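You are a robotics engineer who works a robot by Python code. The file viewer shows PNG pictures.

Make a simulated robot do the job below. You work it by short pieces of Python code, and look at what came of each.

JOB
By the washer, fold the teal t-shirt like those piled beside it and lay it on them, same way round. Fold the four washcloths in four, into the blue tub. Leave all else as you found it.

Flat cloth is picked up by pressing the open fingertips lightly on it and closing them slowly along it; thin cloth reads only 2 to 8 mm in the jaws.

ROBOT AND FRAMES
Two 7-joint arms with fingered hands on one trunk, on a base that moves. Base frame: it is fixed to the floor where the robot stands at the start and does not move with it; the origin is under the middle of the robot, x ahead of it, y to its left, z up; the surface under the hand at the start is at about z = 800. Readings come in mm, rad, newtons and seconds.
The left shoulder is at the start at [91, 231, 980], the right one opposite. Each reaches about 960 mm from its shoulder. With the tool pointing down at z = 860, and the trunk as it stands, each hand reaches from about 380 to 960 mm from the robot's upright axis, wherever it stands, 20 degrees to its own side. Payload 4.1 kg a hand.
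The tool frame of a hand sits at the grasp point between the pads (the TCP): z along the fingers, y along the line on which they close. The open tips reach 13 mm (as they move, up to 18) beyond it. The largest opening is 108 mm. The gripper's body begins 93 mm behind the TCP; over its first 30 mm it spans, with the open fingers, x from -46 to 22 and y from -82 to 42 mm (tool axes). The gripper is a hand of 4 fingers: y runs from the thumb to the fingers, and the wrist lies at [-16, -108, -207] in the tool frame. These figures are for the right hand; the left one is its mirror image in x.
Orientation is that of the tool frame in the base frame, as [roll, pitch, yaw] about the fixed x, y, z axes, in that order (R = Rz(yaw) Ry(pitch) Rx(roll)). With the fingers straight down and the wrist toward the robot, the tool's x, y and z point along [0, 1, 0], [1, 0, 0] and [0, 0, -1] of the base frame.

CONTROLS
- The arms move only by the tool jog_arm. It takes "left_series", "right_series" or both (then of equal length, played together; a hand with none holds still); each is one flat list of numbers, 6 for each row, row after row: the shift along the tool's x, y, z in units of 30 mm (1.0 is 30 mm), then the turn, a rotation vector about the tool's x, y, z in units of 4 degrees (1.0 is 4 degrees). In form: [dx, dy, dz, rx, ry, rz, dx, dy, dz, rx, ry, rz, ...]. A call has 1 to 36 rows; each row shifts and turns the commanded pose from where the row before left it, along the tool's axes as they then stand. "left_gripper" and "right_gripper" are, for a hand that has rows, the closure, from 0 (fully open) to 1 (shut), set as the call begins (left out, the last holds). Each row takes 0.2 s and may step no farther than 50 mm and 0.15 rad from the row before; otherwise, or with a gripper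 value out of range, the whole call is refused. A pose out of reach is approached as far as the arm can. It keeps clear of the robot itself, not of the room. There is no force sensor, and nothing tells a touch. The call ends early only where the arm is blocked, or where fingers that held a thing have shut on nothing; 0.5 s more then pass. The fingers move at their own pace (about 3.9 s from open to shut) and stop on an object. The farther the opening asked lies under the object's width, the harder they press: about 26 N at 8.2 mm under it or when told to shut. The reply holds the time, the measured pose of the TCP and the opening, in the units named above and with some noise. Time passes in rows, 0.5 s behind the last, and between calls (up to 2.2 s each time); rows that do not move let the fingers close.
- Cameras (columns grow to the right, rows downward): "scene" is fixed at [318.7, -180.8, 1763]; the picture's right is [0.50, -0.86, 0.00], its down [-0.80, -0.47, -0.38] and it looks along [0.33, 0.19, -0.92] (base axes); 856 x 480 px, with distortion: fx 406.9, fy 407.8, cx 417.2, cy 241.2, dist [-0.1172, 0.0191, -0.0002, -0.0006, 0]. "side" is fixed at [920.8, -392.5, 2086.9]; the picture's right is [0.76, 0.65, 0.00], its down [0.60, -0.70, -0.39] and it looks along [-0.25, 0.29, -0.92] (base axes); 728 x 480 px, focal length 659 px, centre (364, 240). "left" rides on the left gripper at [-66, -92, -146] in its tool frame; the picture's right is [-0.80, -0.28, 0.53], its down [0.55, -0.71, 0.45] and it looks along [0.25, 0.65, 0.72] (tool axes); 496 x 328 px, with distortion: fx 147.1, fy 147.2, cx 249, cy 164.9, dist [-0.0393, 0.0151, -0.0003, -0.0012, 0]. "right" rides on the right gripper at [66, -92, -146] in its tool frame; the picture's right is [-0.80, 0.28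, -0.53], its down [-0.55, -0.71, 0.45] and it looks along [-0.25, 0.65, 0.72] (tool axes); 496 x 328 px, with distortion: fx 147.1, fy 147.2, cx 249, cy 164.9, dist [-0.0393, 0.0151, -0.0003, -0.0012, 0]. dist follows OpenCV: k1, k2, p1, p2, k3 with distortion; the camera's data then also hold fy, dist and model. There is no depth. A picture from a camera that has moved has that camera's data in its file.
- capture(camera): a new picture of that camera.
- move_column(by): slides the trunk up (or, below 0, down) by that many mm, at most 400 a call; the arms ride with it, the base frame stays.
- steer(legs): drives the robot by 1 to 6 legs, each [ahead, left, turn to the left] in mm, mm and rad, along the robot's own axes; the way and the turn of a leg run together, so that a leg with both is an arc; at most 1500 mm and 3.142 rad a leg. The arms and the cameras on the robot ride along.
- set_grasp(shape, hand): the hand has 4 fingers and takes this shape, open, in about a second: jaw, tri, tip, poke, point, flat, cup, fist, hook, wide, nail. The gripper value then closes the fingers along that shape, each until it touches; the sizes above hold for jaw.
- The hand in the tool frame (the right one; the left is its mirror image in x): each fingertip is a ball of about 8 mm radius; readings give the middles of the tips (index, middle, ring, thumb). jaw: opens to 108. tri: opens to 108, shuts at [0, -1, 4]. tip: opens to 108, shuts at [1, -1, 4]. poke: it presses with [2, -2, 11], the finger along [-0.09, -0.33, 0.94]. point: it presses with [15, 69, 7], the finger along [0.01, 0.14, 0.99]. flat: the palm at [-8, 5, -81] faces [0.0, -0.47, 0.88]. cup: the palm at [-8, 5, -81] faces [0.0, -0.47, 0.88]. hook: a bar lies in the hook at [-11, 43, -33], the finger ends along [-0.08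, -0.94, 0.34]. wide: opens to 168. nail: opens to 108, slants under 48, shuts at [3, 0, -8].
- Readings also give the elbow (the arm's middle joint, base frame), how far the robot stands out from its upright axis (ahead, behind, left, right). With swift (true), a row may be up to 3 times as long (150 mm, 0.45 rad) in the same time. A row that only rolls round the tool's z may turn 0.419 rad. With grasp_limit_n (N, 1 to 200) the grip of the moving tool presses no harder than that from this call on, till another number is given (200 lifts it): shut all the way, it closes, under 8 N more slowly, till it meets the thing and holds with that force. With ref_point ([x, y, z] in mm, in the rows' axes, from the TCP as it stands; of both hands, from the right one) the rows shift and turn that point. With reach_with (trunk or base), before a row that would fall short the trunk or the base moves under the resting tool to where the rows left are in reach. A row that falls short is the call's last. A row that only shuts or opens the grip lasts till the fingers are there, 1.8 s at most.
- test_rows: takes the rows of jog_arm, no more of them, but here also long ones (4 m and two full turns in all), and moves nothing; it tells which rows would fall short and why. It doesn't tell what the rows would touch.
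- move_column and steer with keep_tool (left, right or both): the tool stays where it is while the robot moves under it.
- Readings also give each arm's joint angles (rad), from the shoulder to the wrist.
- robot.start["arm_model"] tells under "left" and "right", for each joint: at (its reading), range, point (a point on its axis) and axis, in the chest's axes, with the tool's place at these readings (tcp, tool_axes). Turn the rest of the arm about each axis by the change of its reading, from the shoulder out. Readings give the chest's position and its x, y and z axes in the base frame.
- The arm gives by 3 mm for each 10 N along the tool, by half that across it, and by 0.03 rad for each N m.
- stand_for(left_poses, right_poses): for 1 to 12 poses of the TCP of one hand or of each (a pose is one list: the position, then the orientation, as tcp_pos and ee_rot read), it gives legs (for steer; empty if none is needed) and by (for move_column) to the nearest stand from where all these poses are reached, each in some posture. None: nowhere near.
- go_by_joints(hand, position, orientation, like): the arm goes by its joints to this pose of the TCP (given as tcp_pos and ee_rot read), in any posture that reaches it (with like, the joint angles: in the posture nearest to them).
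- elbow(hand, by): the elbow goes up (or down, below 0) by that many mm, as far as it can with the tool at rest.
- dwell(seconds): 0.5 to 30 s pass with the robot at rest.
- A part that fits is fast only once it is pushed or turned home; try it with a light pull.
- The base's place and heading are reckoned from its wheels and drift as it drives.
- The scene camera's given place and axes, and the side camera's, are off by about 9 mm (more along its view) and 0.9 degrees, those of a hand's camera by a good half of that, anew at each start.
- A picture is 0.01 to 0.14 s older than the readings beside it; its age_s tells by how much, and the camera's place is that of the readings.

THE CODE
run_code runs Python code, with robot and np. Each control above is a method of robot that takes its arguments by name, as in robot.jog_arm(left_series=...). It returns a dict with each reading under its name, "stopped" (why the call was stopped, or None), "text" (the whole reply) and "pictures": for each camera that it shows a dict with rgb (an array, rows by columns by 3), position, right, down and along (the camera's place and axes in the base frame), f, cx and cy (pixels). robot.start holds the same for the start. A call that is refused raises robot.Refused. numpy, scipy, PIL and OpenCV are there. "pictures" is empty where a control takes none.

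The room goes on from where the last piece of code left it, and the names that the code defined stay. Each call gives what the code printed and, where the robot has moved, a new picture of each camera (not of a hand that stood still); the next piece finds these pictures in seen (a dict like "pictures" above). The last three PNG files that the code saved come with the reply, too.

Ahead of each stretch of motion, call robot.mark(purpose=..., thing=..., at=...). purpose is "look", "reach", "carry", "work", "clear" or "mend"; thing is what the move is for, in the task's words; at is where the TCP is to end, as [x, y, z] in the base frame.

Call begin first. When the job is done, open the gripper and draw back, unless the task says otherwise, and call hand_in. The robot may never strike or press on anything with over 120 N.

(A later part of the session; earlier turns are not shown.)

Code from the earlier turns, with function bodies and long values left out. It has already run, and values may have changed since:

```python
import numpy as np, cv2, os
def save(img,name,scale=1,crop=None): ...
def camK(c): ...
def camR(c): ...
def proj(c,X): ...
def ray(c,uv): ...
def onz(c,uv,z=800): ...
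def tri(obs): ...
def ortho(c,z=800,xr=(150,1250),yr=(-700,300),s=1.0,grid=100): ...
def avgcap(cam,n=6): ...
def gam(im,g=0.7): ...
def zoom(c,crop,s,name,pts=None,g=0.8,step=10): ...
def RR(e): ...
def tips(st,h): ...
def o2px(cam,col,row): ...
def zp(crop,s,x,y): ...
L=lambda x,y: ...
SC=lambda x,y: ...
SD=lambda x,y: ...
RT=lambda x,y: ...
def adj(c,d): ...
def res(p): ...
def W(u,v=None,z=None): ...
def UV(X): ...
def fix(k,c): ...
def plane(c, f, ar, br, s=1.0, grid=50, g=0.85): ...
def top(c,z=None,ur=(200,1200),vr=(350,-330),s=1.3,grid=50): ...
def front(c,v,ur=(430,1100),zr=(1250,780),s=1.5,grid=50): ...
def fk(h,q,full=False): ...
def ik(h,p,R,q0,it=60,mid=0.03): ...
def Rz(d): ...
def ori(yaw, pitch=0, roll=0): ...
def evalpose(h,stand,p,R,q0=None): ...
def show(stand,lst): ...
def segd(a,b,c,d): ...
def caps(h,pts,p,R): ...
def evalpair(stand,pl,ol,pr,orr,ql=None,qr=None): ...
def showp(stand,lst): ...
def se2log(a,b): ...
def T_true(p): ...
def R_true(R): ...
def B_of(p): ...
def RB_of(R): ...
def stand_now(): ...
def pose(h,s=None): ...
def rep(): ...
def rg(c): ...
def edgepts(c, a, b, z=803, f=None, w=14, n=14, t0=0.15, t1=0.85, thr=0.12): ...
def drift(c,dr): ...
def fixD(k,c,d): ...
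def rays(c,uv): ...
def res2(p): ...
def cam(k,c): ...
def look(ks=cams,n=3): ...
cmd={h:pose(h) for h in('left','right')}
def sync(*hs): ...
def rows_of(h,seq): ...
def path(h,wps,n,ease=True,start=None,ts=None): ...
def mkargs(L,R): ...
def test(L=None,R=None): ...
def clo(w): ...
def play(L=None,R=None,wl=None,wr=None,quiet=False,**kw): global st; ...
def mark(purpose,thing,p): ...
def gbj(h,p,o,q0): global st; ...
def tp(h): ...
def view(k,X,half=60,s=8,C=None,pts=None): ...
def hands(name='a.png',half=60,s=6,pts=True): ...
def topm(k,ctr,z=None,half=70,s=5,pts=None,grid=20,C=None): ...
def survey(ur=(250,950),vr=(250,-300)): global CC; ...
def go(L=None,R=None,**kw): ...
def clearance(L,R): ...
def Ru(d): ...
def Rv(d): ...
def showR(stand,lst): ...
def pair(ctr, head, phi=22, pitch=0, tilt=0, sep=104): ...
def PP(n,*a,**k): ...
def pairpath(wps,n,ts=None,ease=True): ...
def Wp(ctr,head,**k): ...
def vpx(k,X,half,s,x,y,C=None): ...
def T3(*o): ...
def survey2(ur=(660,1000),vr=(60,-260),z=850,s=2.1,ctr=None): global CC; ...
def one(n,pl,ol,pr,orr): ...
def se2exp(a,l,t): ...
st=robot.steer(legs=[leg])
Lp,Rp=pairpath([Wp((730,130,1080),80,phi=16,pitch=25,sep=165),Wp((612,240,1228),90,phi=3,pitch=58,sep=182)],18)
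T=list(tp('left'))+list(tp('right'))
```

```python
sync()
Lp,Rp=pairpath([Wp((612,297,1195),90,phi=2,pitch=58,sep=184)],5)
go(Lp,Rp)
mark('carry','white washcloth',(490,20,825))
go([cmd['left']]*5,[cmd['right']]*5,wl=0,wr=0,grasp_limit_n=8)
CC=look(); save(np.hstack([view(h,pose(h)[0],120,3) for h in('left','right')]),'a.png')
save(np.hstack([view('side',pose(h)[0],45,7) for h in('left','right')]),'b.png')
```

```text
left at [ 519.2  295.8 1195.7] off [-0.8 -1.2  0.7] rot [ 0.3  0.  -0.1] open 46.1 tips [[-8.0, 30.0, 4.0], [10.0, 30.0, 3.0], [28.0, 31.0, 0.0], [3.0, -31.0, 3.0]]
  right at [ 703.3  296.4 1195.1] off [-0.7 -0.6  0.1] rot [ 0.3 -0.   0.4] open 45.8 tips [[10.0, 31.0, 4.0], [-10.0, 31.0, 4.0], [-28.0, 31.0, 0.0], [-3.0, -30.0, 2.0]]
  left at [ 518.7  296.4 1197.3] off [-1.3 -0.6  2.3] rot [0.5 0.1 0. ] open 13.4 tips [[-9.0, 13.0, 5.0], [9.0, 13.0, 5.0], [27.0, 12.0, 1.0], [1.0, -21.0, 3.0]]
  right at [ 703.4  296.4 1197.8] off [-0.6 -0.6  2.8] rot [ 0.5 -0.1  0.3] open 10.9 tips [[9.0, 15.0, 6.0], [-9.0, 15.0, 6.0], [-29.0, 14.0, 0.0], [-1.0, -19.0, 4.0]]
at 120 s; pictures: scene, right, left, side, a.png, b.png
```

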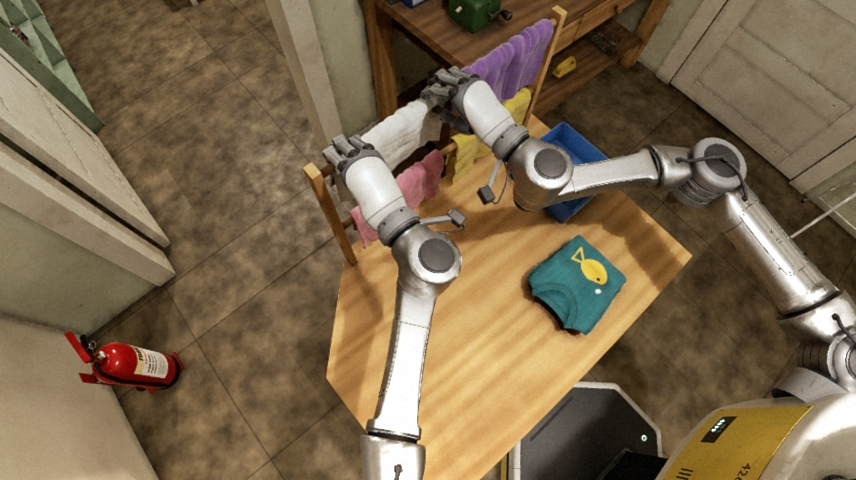

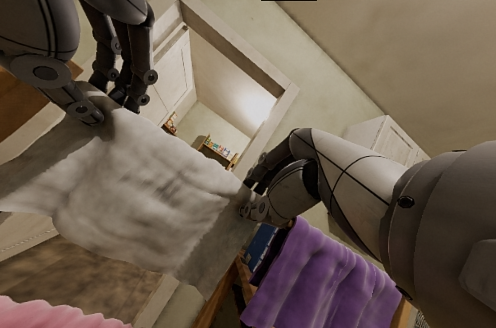

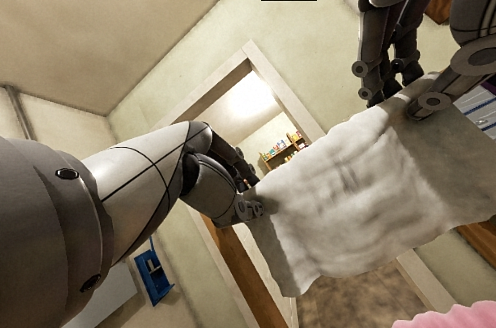

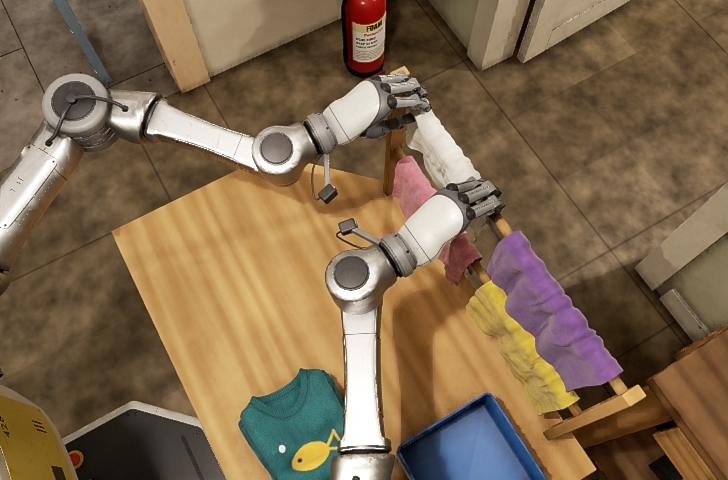

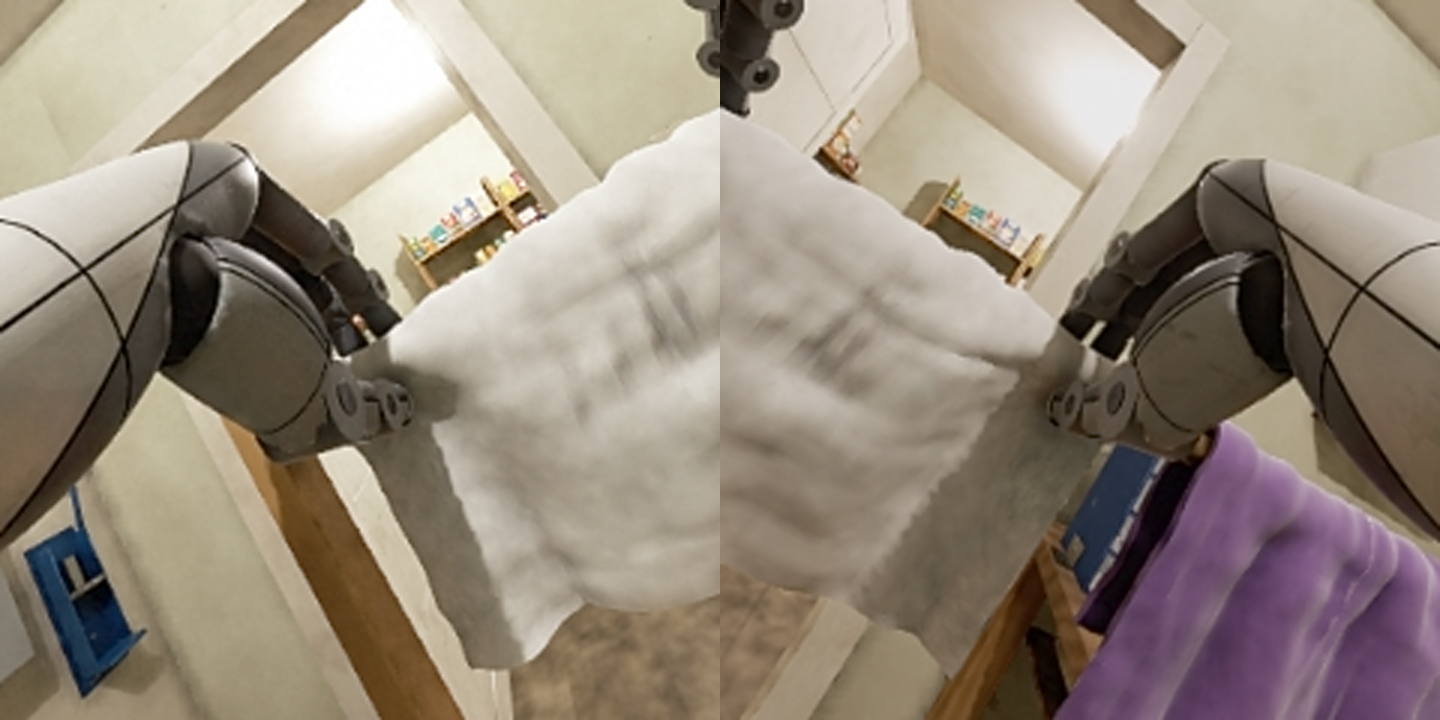

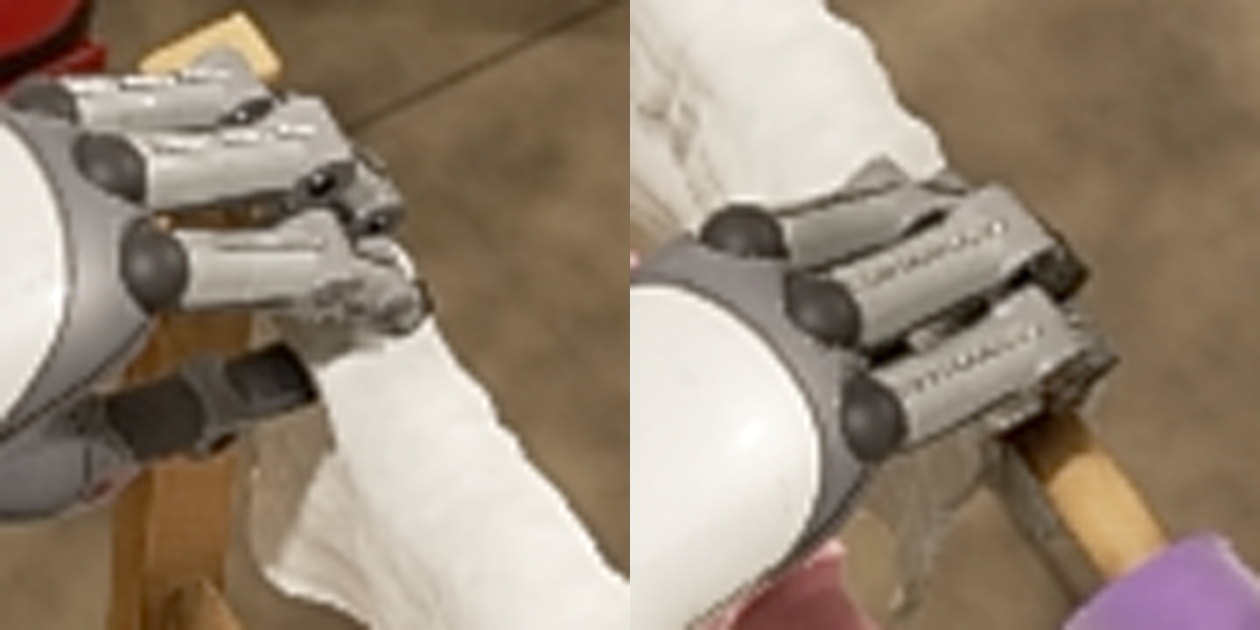

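```python
zt=np.array([0,np.sin(np.radians(58)),-np.cos(np.radians(58))])
c0=np.array([612,297,1196.])
Lp,Rp=pairpath([Wp(c0-24*zt,90,phi=2,pitch=58,sep=184)],12,ease=False)
go(Lp,Rp,wl=0,wr=0)
print(st['text'][-400:])
CC=look(); save(np.hstack([view(h,pose(h)[0],120,3) for h in('left','right')]),'a.png')
save(np.hstack([view('side',pose(h)[0],45,7) for h in('left','right')]),'b.png')
```

```text
left at [ 520.4  276.7 1209.5] off [0.4 0.  0.8] rot [ 0.3  0.  -0.1] open 3.8 tips [[-9.0, 6.0, 3.0], [9.0, 6.0, 4.0], [28.0, 8.0, -1.0], [-1.0, -12.0, 3.0]]
  right at [ 703.7  276.  1209.5] off [-0.3 -0.7  0.8] rot [ 0.3 -0.   0.3] open 3.2 tips [[10.0, 6.0, 4.0], [-9.0, 8.0, 4.0], [-27.0, 5.0, 1.0], [0.0, -11.0, 3.0]]
, 1163.0]
left joints allow a turn about the tool's z of: [6.109, -0.873]
right joints allow a turn about the tool's z of: [0.698, -2.618]
trunk travel left (down, up): [-627.0, 313.0]
robot x, y, heading: [468.6, -777.9, 1.262]
stands out: [880.0, 290.0, 520.0, 400.0]
chest position: [470.3, -769.6, 1119.5]
chest axes: [[0.3009, 0.9536, -0.0053], [-0.9537, 0.3009, -0.0006], [0.0011, 0.0052, 1.0]]
at 125 s; pictures: scene, right, left, side, a.png, b.png
```

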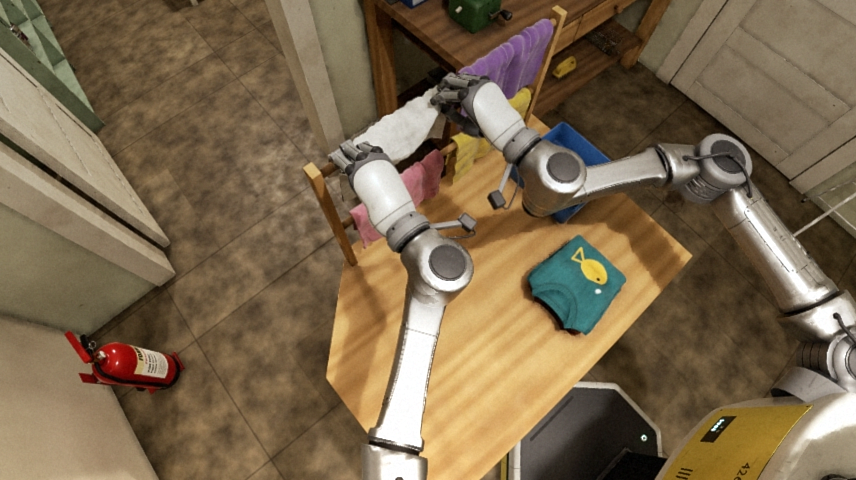

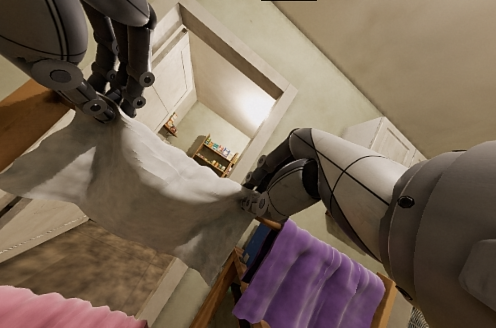

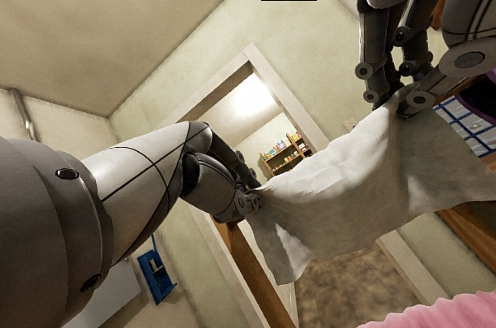

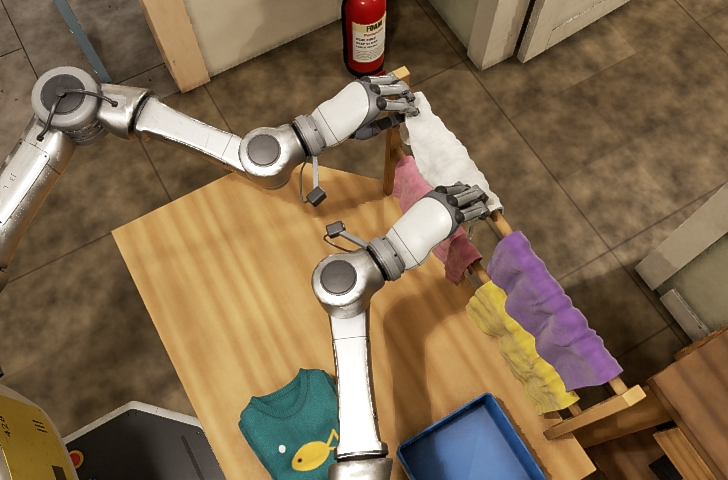

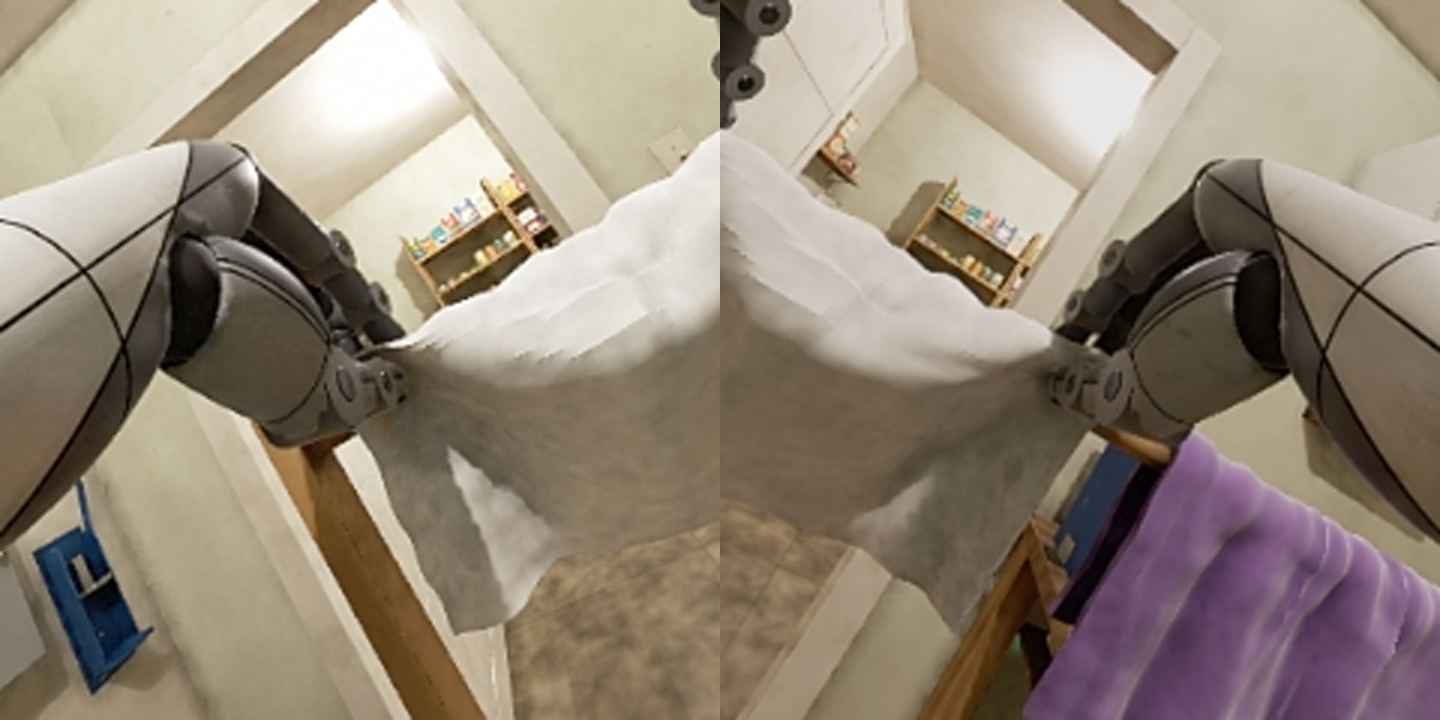

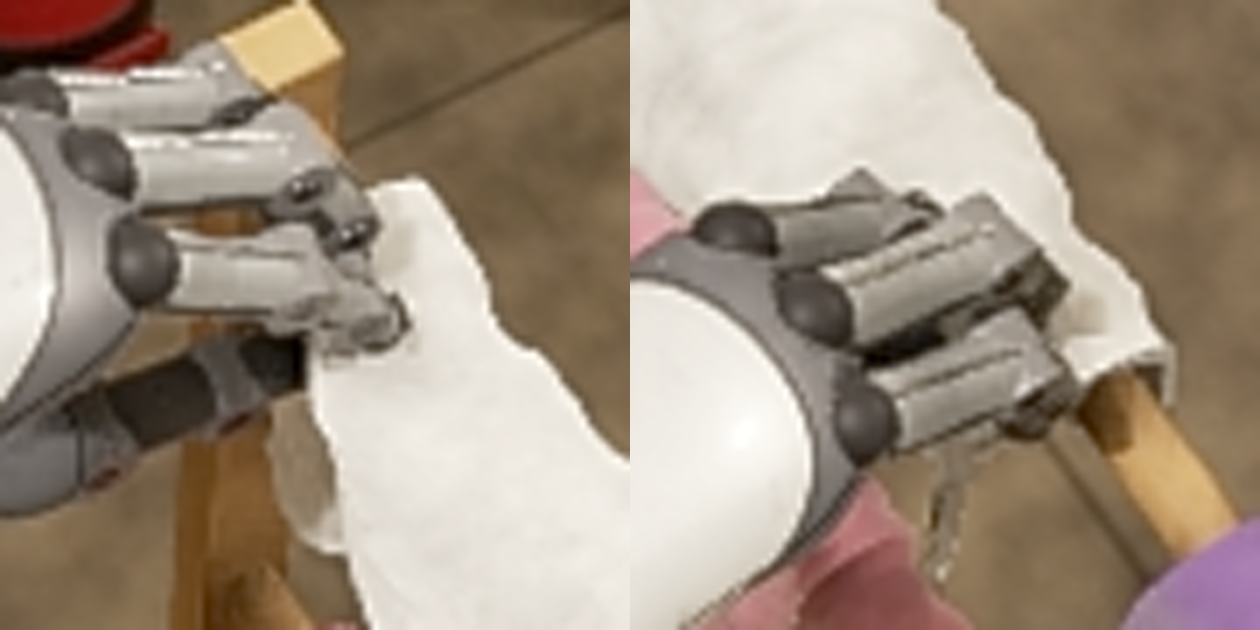

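```python
Lp,Rp=pairpath([Wp((612,225,1245),90,phi=2,pitch=56,sep=188),Wp((605,145,1225),90,phi=3,pitch=48,sep=192),Wp((575,150,1000),90,phi=4,pitch=30,sep=194)],15)
go(Lp,Rp,wl=0,wr=0,grasp_limit_n=14)
CC=look(); save(np.hstack([view(h,pose(h)[0]+[0,0,-60],160,2.25) for h in('left','right')]),'a.png')
save(np.vstack([np.hstack([front(CC[k],150,(400,760),(1050,780),2,20) for k in ks]) for ks in (('left','right'),('scene','side'))]),'b.png')
```

```text
left at [478.  151.3 999.3] off [-0.   1.3 -0.7] rot [ 0.4 -0.   0.2] open 0.0 tips [[-10.0, 4.0, 4.0], [9.0, 6.0, 5.0], [28.0, -0.0, -0.0], [-0.0, -12.0, 3.0]]
  right at [671.4 149.4 999.6] off [-0.6 -0.6 -0.4] rot [ 0.  -0.2  0.3] open 0.0 tips [[8.0, 4.0, 5.0], [-9.0, 5.0, 4.0], [-28.0, 2.0, -0.0], [0.0, -13.0, 4.0]]
at 130 s; pictures: scene, right, left, side, a.png, b.png
```

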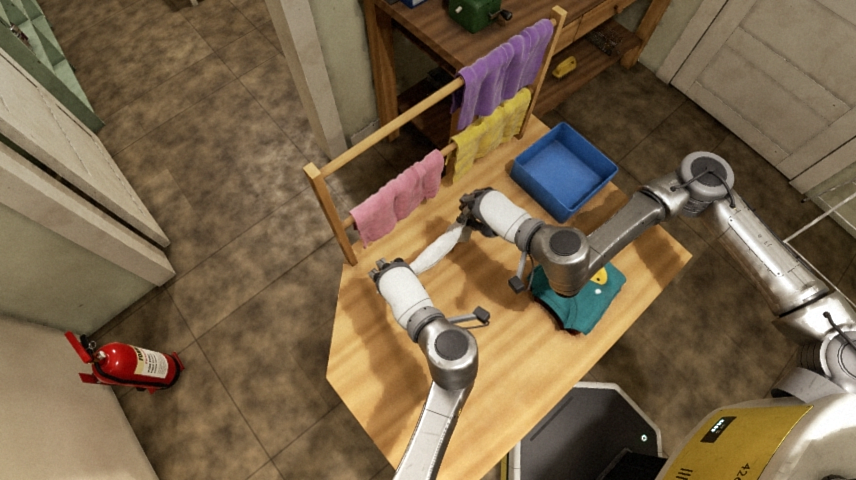

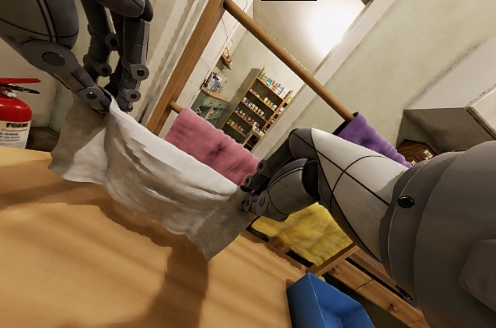

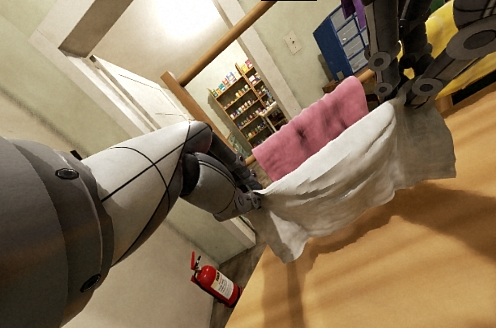

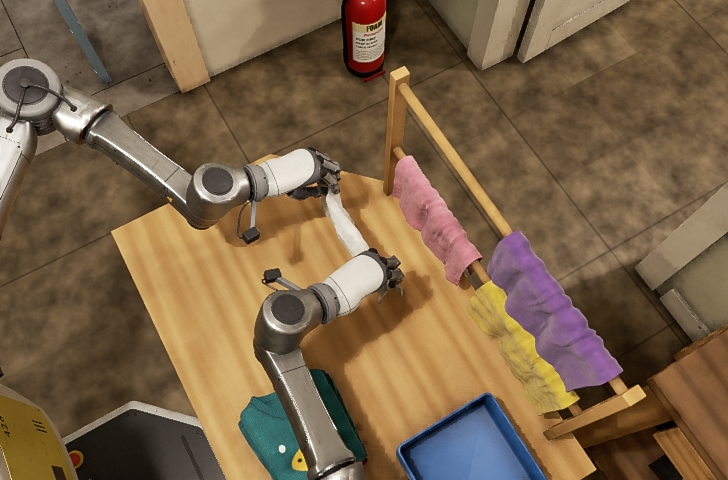

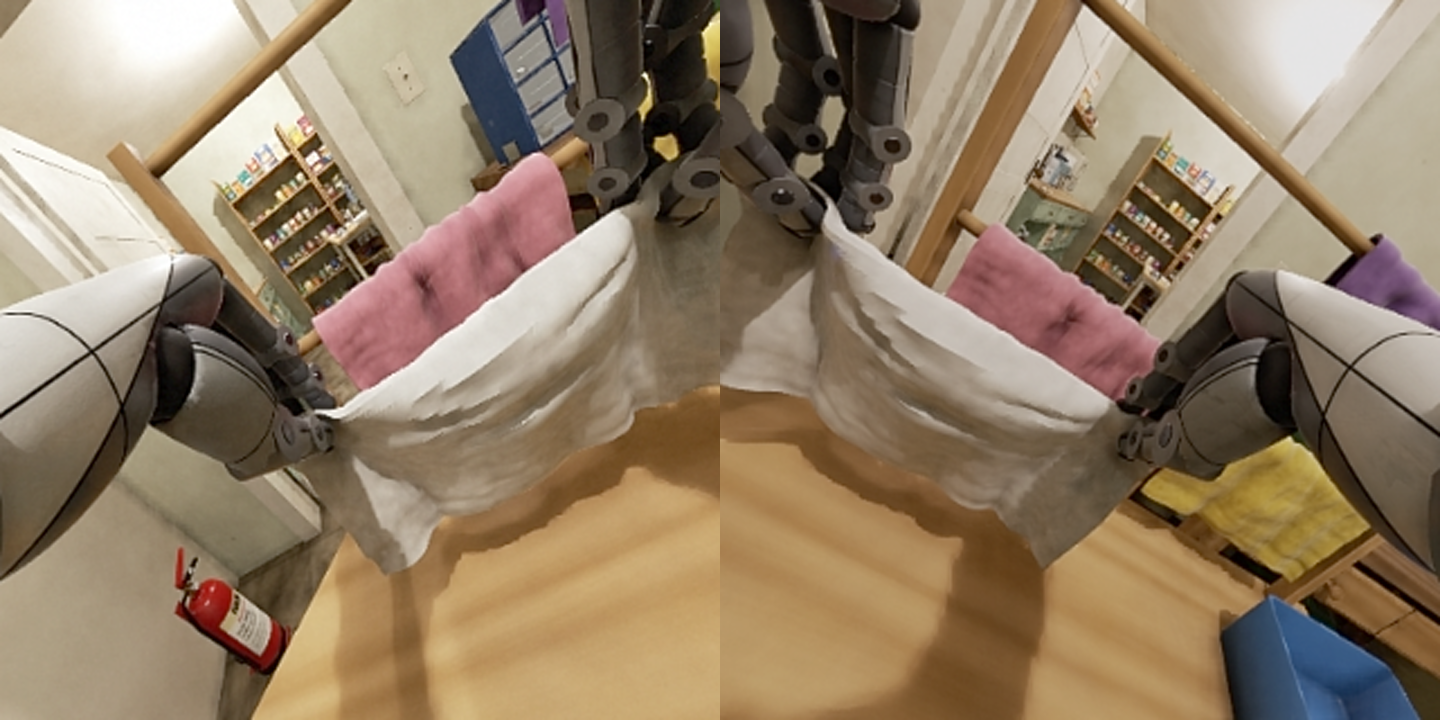

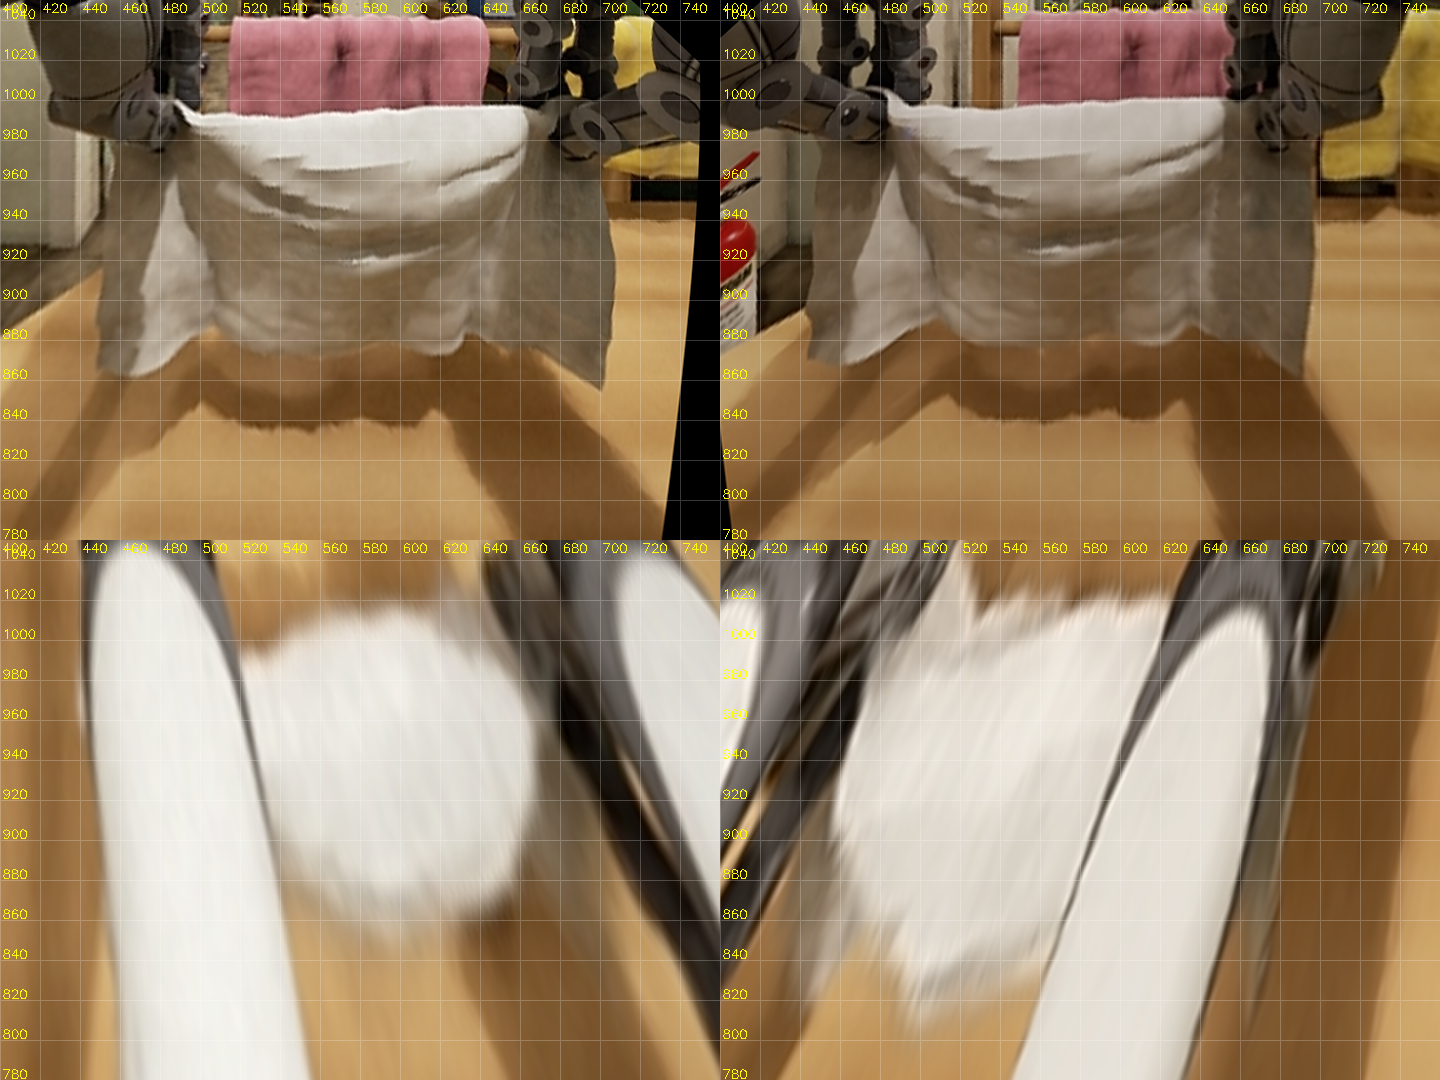

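```python
def lay(u0=565,v0=0,sep=196):
    k=dict(phi=4,sep=sep)
    Lp,Rp=pairpath([Wp((u0,v0+160,930),90,pitch=32,**k),Wp((u0,v0+125,908),90,pitch=34,**k),Wp((u0,v0+72,872),90,pitch=35,**k),Wp((u0,v0+28,838),90,pitch=35,**k),Wp((u0,v0+4,824),90,pitch=35,**k)],13)
    return go(Lp,Rp)
def letgo(u0=565,v0=0,sep=196):
    k=dict(phi=4,sep=sep)
    return pairpath([Wp((u0,v0-6,827),90,pitch=26,**k),Wp((u0,v0-32,825),90,pitch=8,**k),Wp((u0,v0-48,836),90,pitch=2,**k)],8,ts=[0,.4,.8,1],ease=False)
def survey3(ur=(380,760),vr=(230,-100),z=806,s=1.9,ks=(('side','scene'),('left','right'))):
    global CC
    CC=look(); save(np.vstack([np.hstack([top(CC[k],z,ur,vr,s,20) for k in kk]) for kk in ks]),'b.png')
mark('work','white washcloth',(467,4,824))
if lay():
    mark('clear','white washcloth',(430,-10,900))
    Lp,Rp=letgo()
    Lp+=path('left',[((440,-30,890),(60,0))],5,start=Lp[-1],ease=False); Rp+=path('right',[((690,-40,910),(115,0))],5,start=Rp[-1],ease=False)
    go(Lp,Rp,wl=32,wr=32) and survey3()
```

```text
left at [467.5   5.5 823.5] off [ 0.5  1.5 -0.5] rot [ 0.4 -0.2  0.1] open 0.0 tips [[-9.0, 5.0, 6.0], [9.0, 5.0, 5.0], [28.0, -2.0, -0.0], [-0.0, -12.0, 3.0]]
  right at [662.6   5.5 824. ] off [-0.4  1.5  0. ] rot [-0.   0.2  0. ] open 0.0 tips [[10.0, 3.0, 5.0], [-9.0, 6.0, 5.0], [-28.0, 2.0, -0.0], [0.0, -13.0, 4.0]]
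  left at [440.3 -27.9 888.7] off [ 0.3  2.1 -1.3] rot [ 0.6 -0.2  0.2] open 30.7 tips [[-9.0, 24.0, 5.0], [10.0, 24.0, 6.0], [28.0, 24.0, -0.0], [2.0, -25.0, 3.0]]
  right at [689.1 -38.8 909.7] off [-0.9  1.2 -0.3] rot [ 0.2 -0.   0.3] open 33.3 tips [[9.0, 24.0, 4.0], [-9.0, 24.0, 4.0], [-28.0, 24.0, 0.0], [-2.0, -25.0, 2.0]]
at 137 s; pictures: scene, right, left, side, b.png
```

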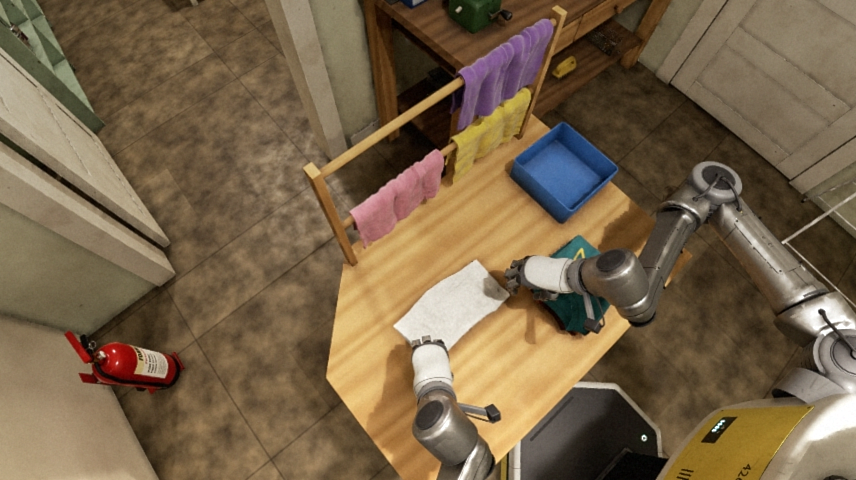

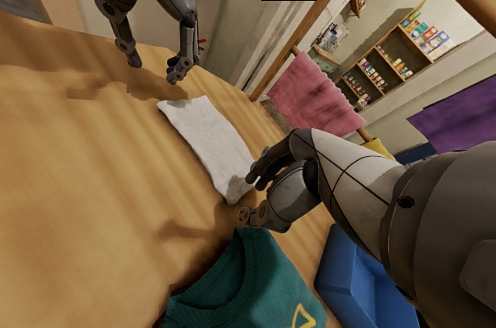

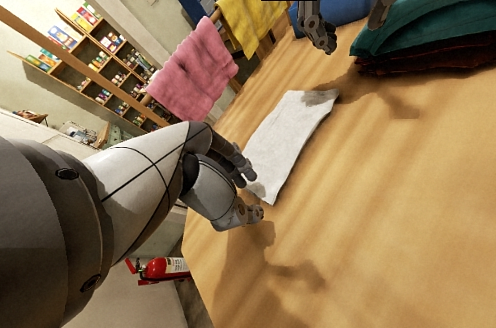

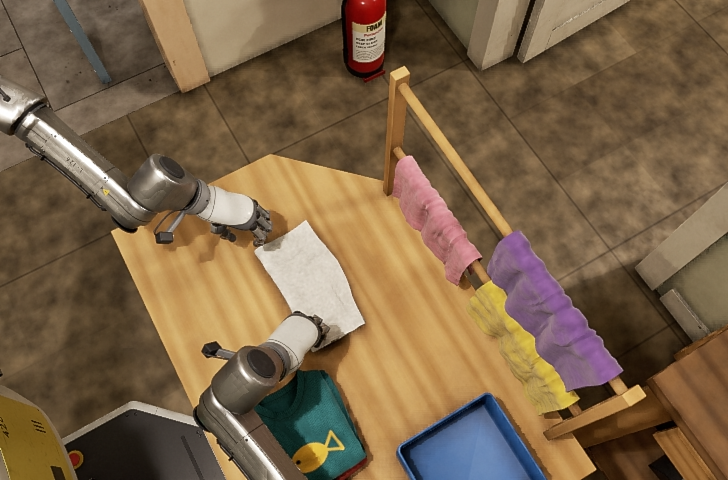

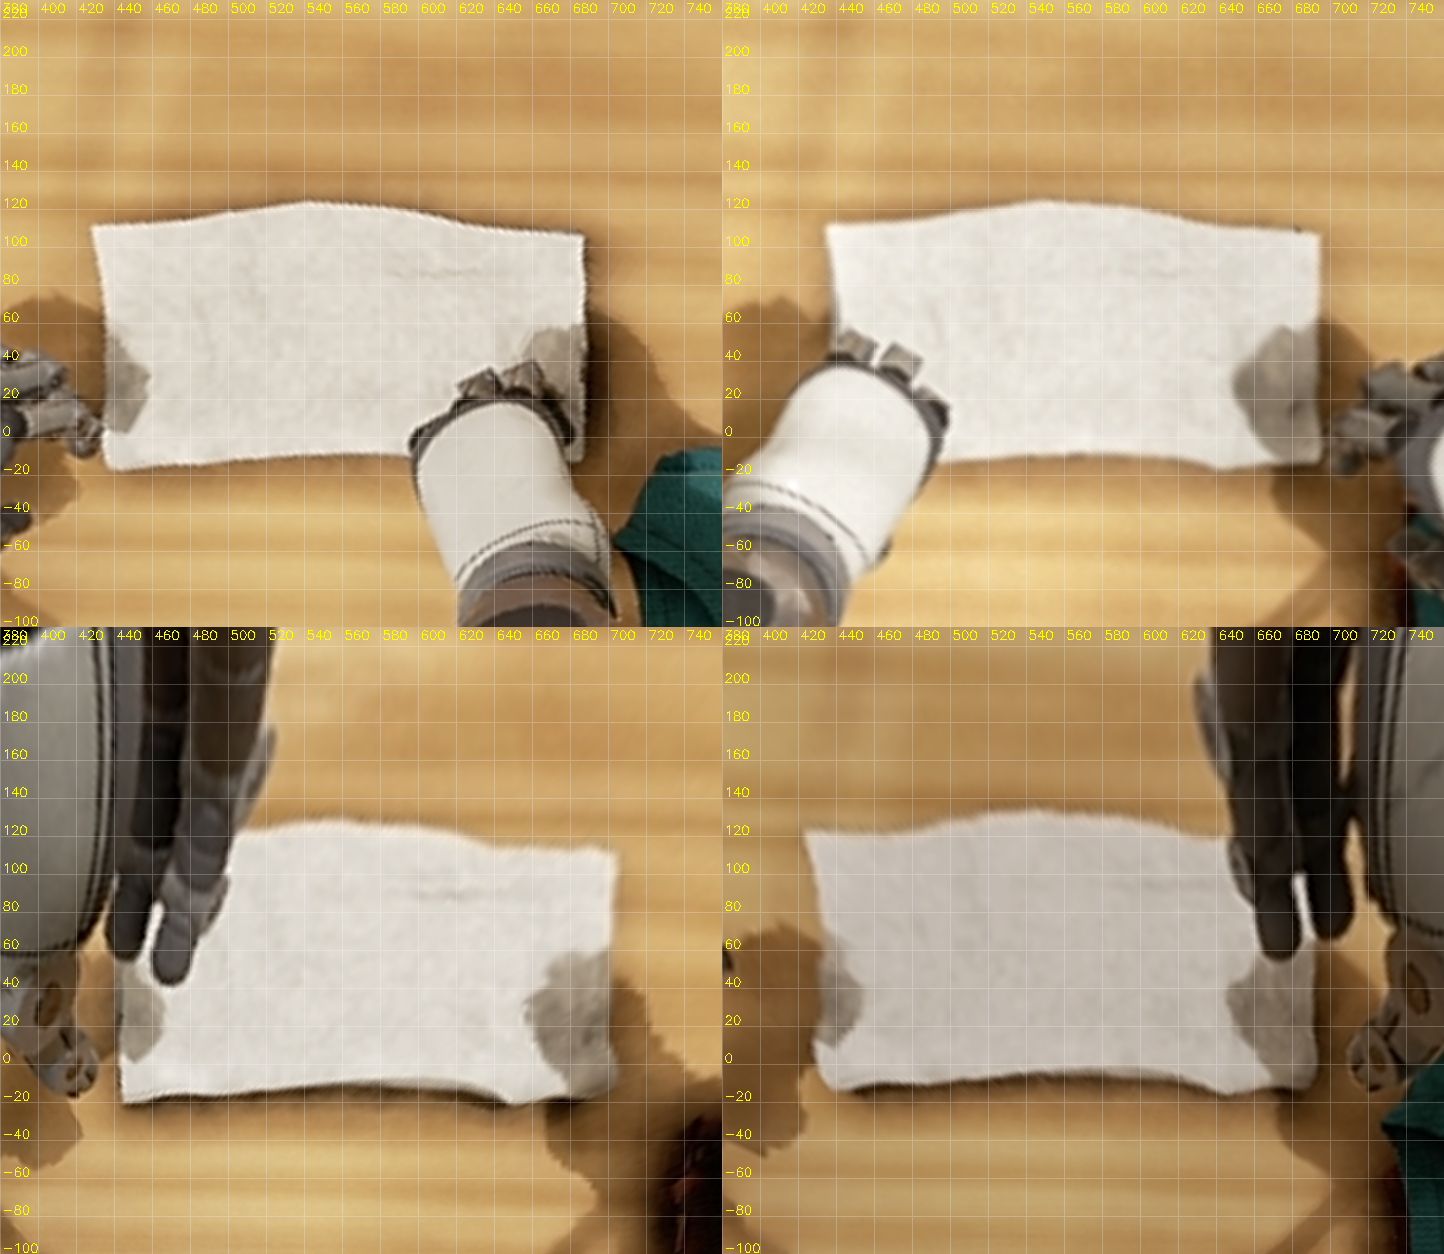

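```python
def enh(im,sig=12,g=5):
    x=cv2.cvtColor(im,cv2.COLOR_RGB2GRAY).astype(np.float32); y=128+g*(x-cv2.GaussianBlur(x,(0,0),sig)); return np.repeat(np.clip(y,0,255).astype(np.uint8)[...,None],3,2)
C8=look(n=8)
ims=[enh(top(C8[k],806,(400,720),(160,-50),2.25,0)) for k in('side','scene','left','right')]
save(np.vstack([np.hstack(ims[:2]),np.hstack(ims[2:])]),'a.png')
save(np.hstack([view(k,(565,50,806),70,5,C=C8) for k in('left','right')]),'b.png')
```

```text
at 137 s; pictures: a.png, b.png
```

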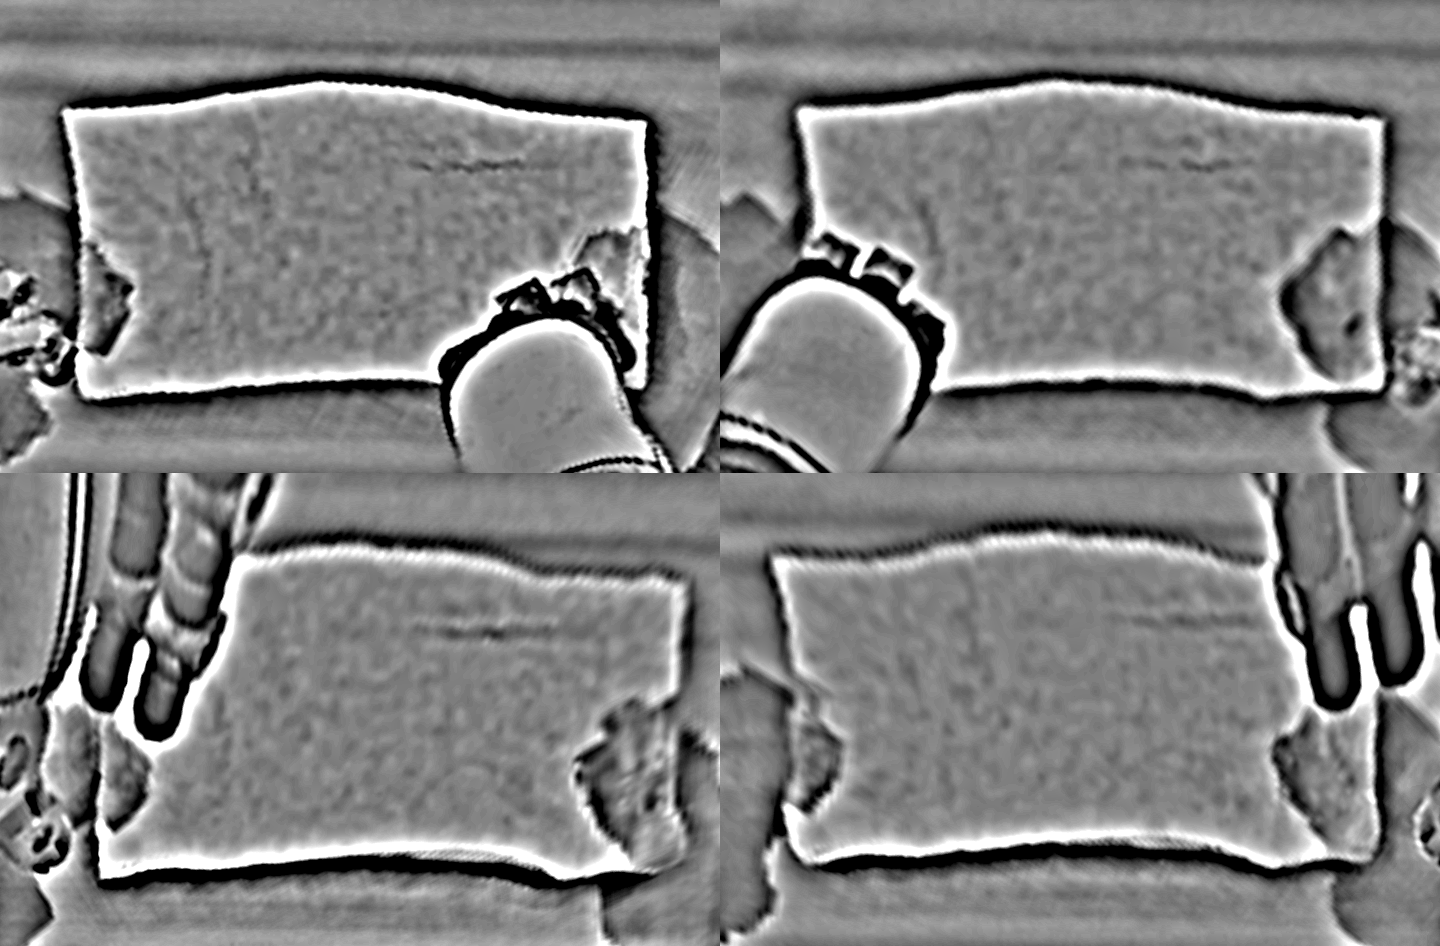

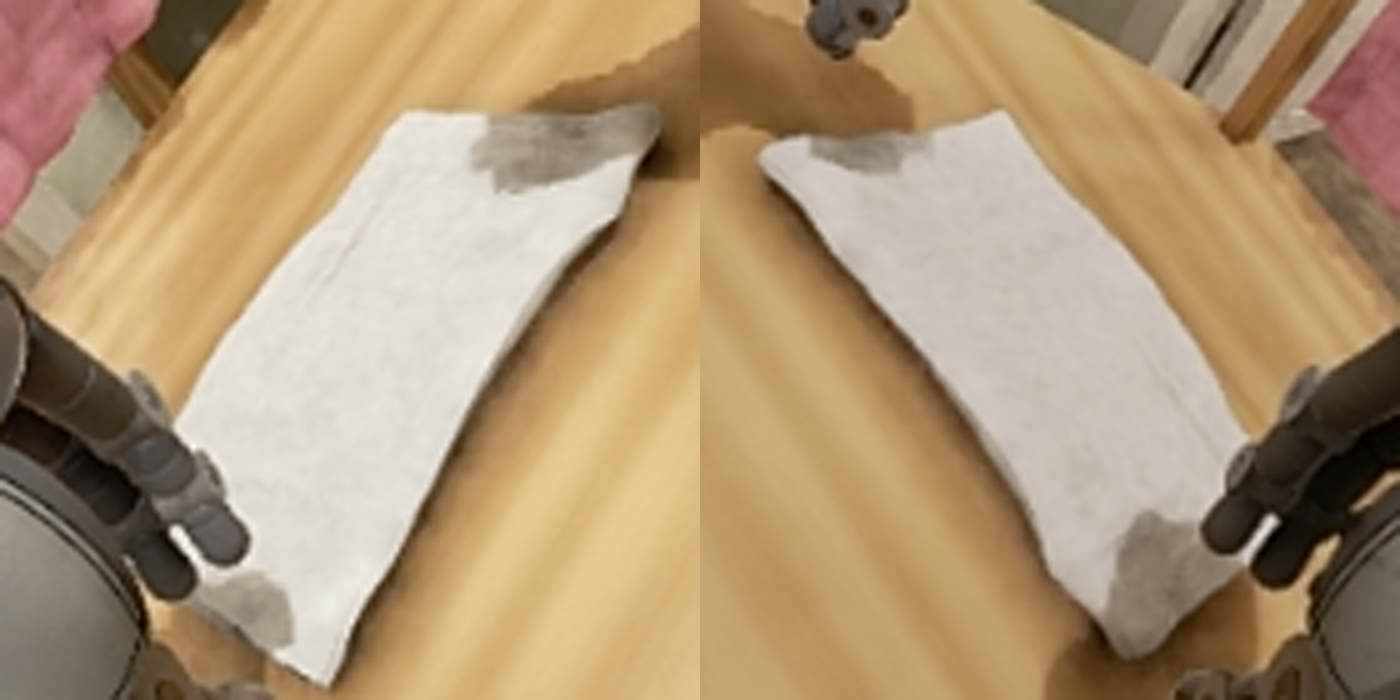

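```python
sync()
OL=lambda pitch=4,yaw=0: Ru(-9)@ori(yaw,pitch)
OR=lambda pitch=0,yaw=180: Ru(6)@ori(yaw,pitch)
print(OL()[:,2],OR()[:,2])
mark('reach','white washcloth',(448,90,812))
Lp=path('left',[((425,70,890),OL(2,22)),((448,90,842),OL()),((448,90,812),)],14,ts=[0,.42,.76,1])
Rp=path('right',[((570,-25,895),OR(0,155)),((455,0,845),OR()),((453,0,812),)],14,ts=[0,.42,.76,1])
print(clearance(Lp,Rp))
if go(Lp,Rp,wl=32,wr=32):
    CC=look(['left','right']); hands(half=70,s=5); print(tp('left'),tp('right'))
```

```text
[ 0.07  -0.156 -0.985] [ 0.     0.105 -0.995]
[165. 152. 136. 119. 101.  84.  63.  48.  43.  44.  43.  43.  43.  43.]
  left at [449.7  89.1 815.8] off [ 1.7 -0.9  3.8] rot [ 0.1 -0.4 -0.3] open 31.4 tips [[-9.0, 24.0, 5.0], [9.0, 22.0, 4.0], [28.0, 24.0, -0.0], [2.0, -25.0, 3.0]]
  right at [453.7   0.5 816.5] off [0.7 0.5 4.5] rot [ 0.1 -0.2 -0.1] open 34.2 tips [[9.0, 24.0, 4.0], [-9.0, 24.0, 4.0], [-28.0, 24.0, 0.0], [-2.0, -25.0, 2.0]]
[[474.377  79.638 814.428]
 [472.546  97.29  812.027]
 [473.709 117.061 813.588]
 [425.248  90.481 810.735]] [[429.403  -7.73  811.405]
 [429.841   9.649 813.457]
 [430.269  28.139 819.247]
 [478.619   2.303 814.372]]
at 140 s; pictures: scene, right, left, side, a.png
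```

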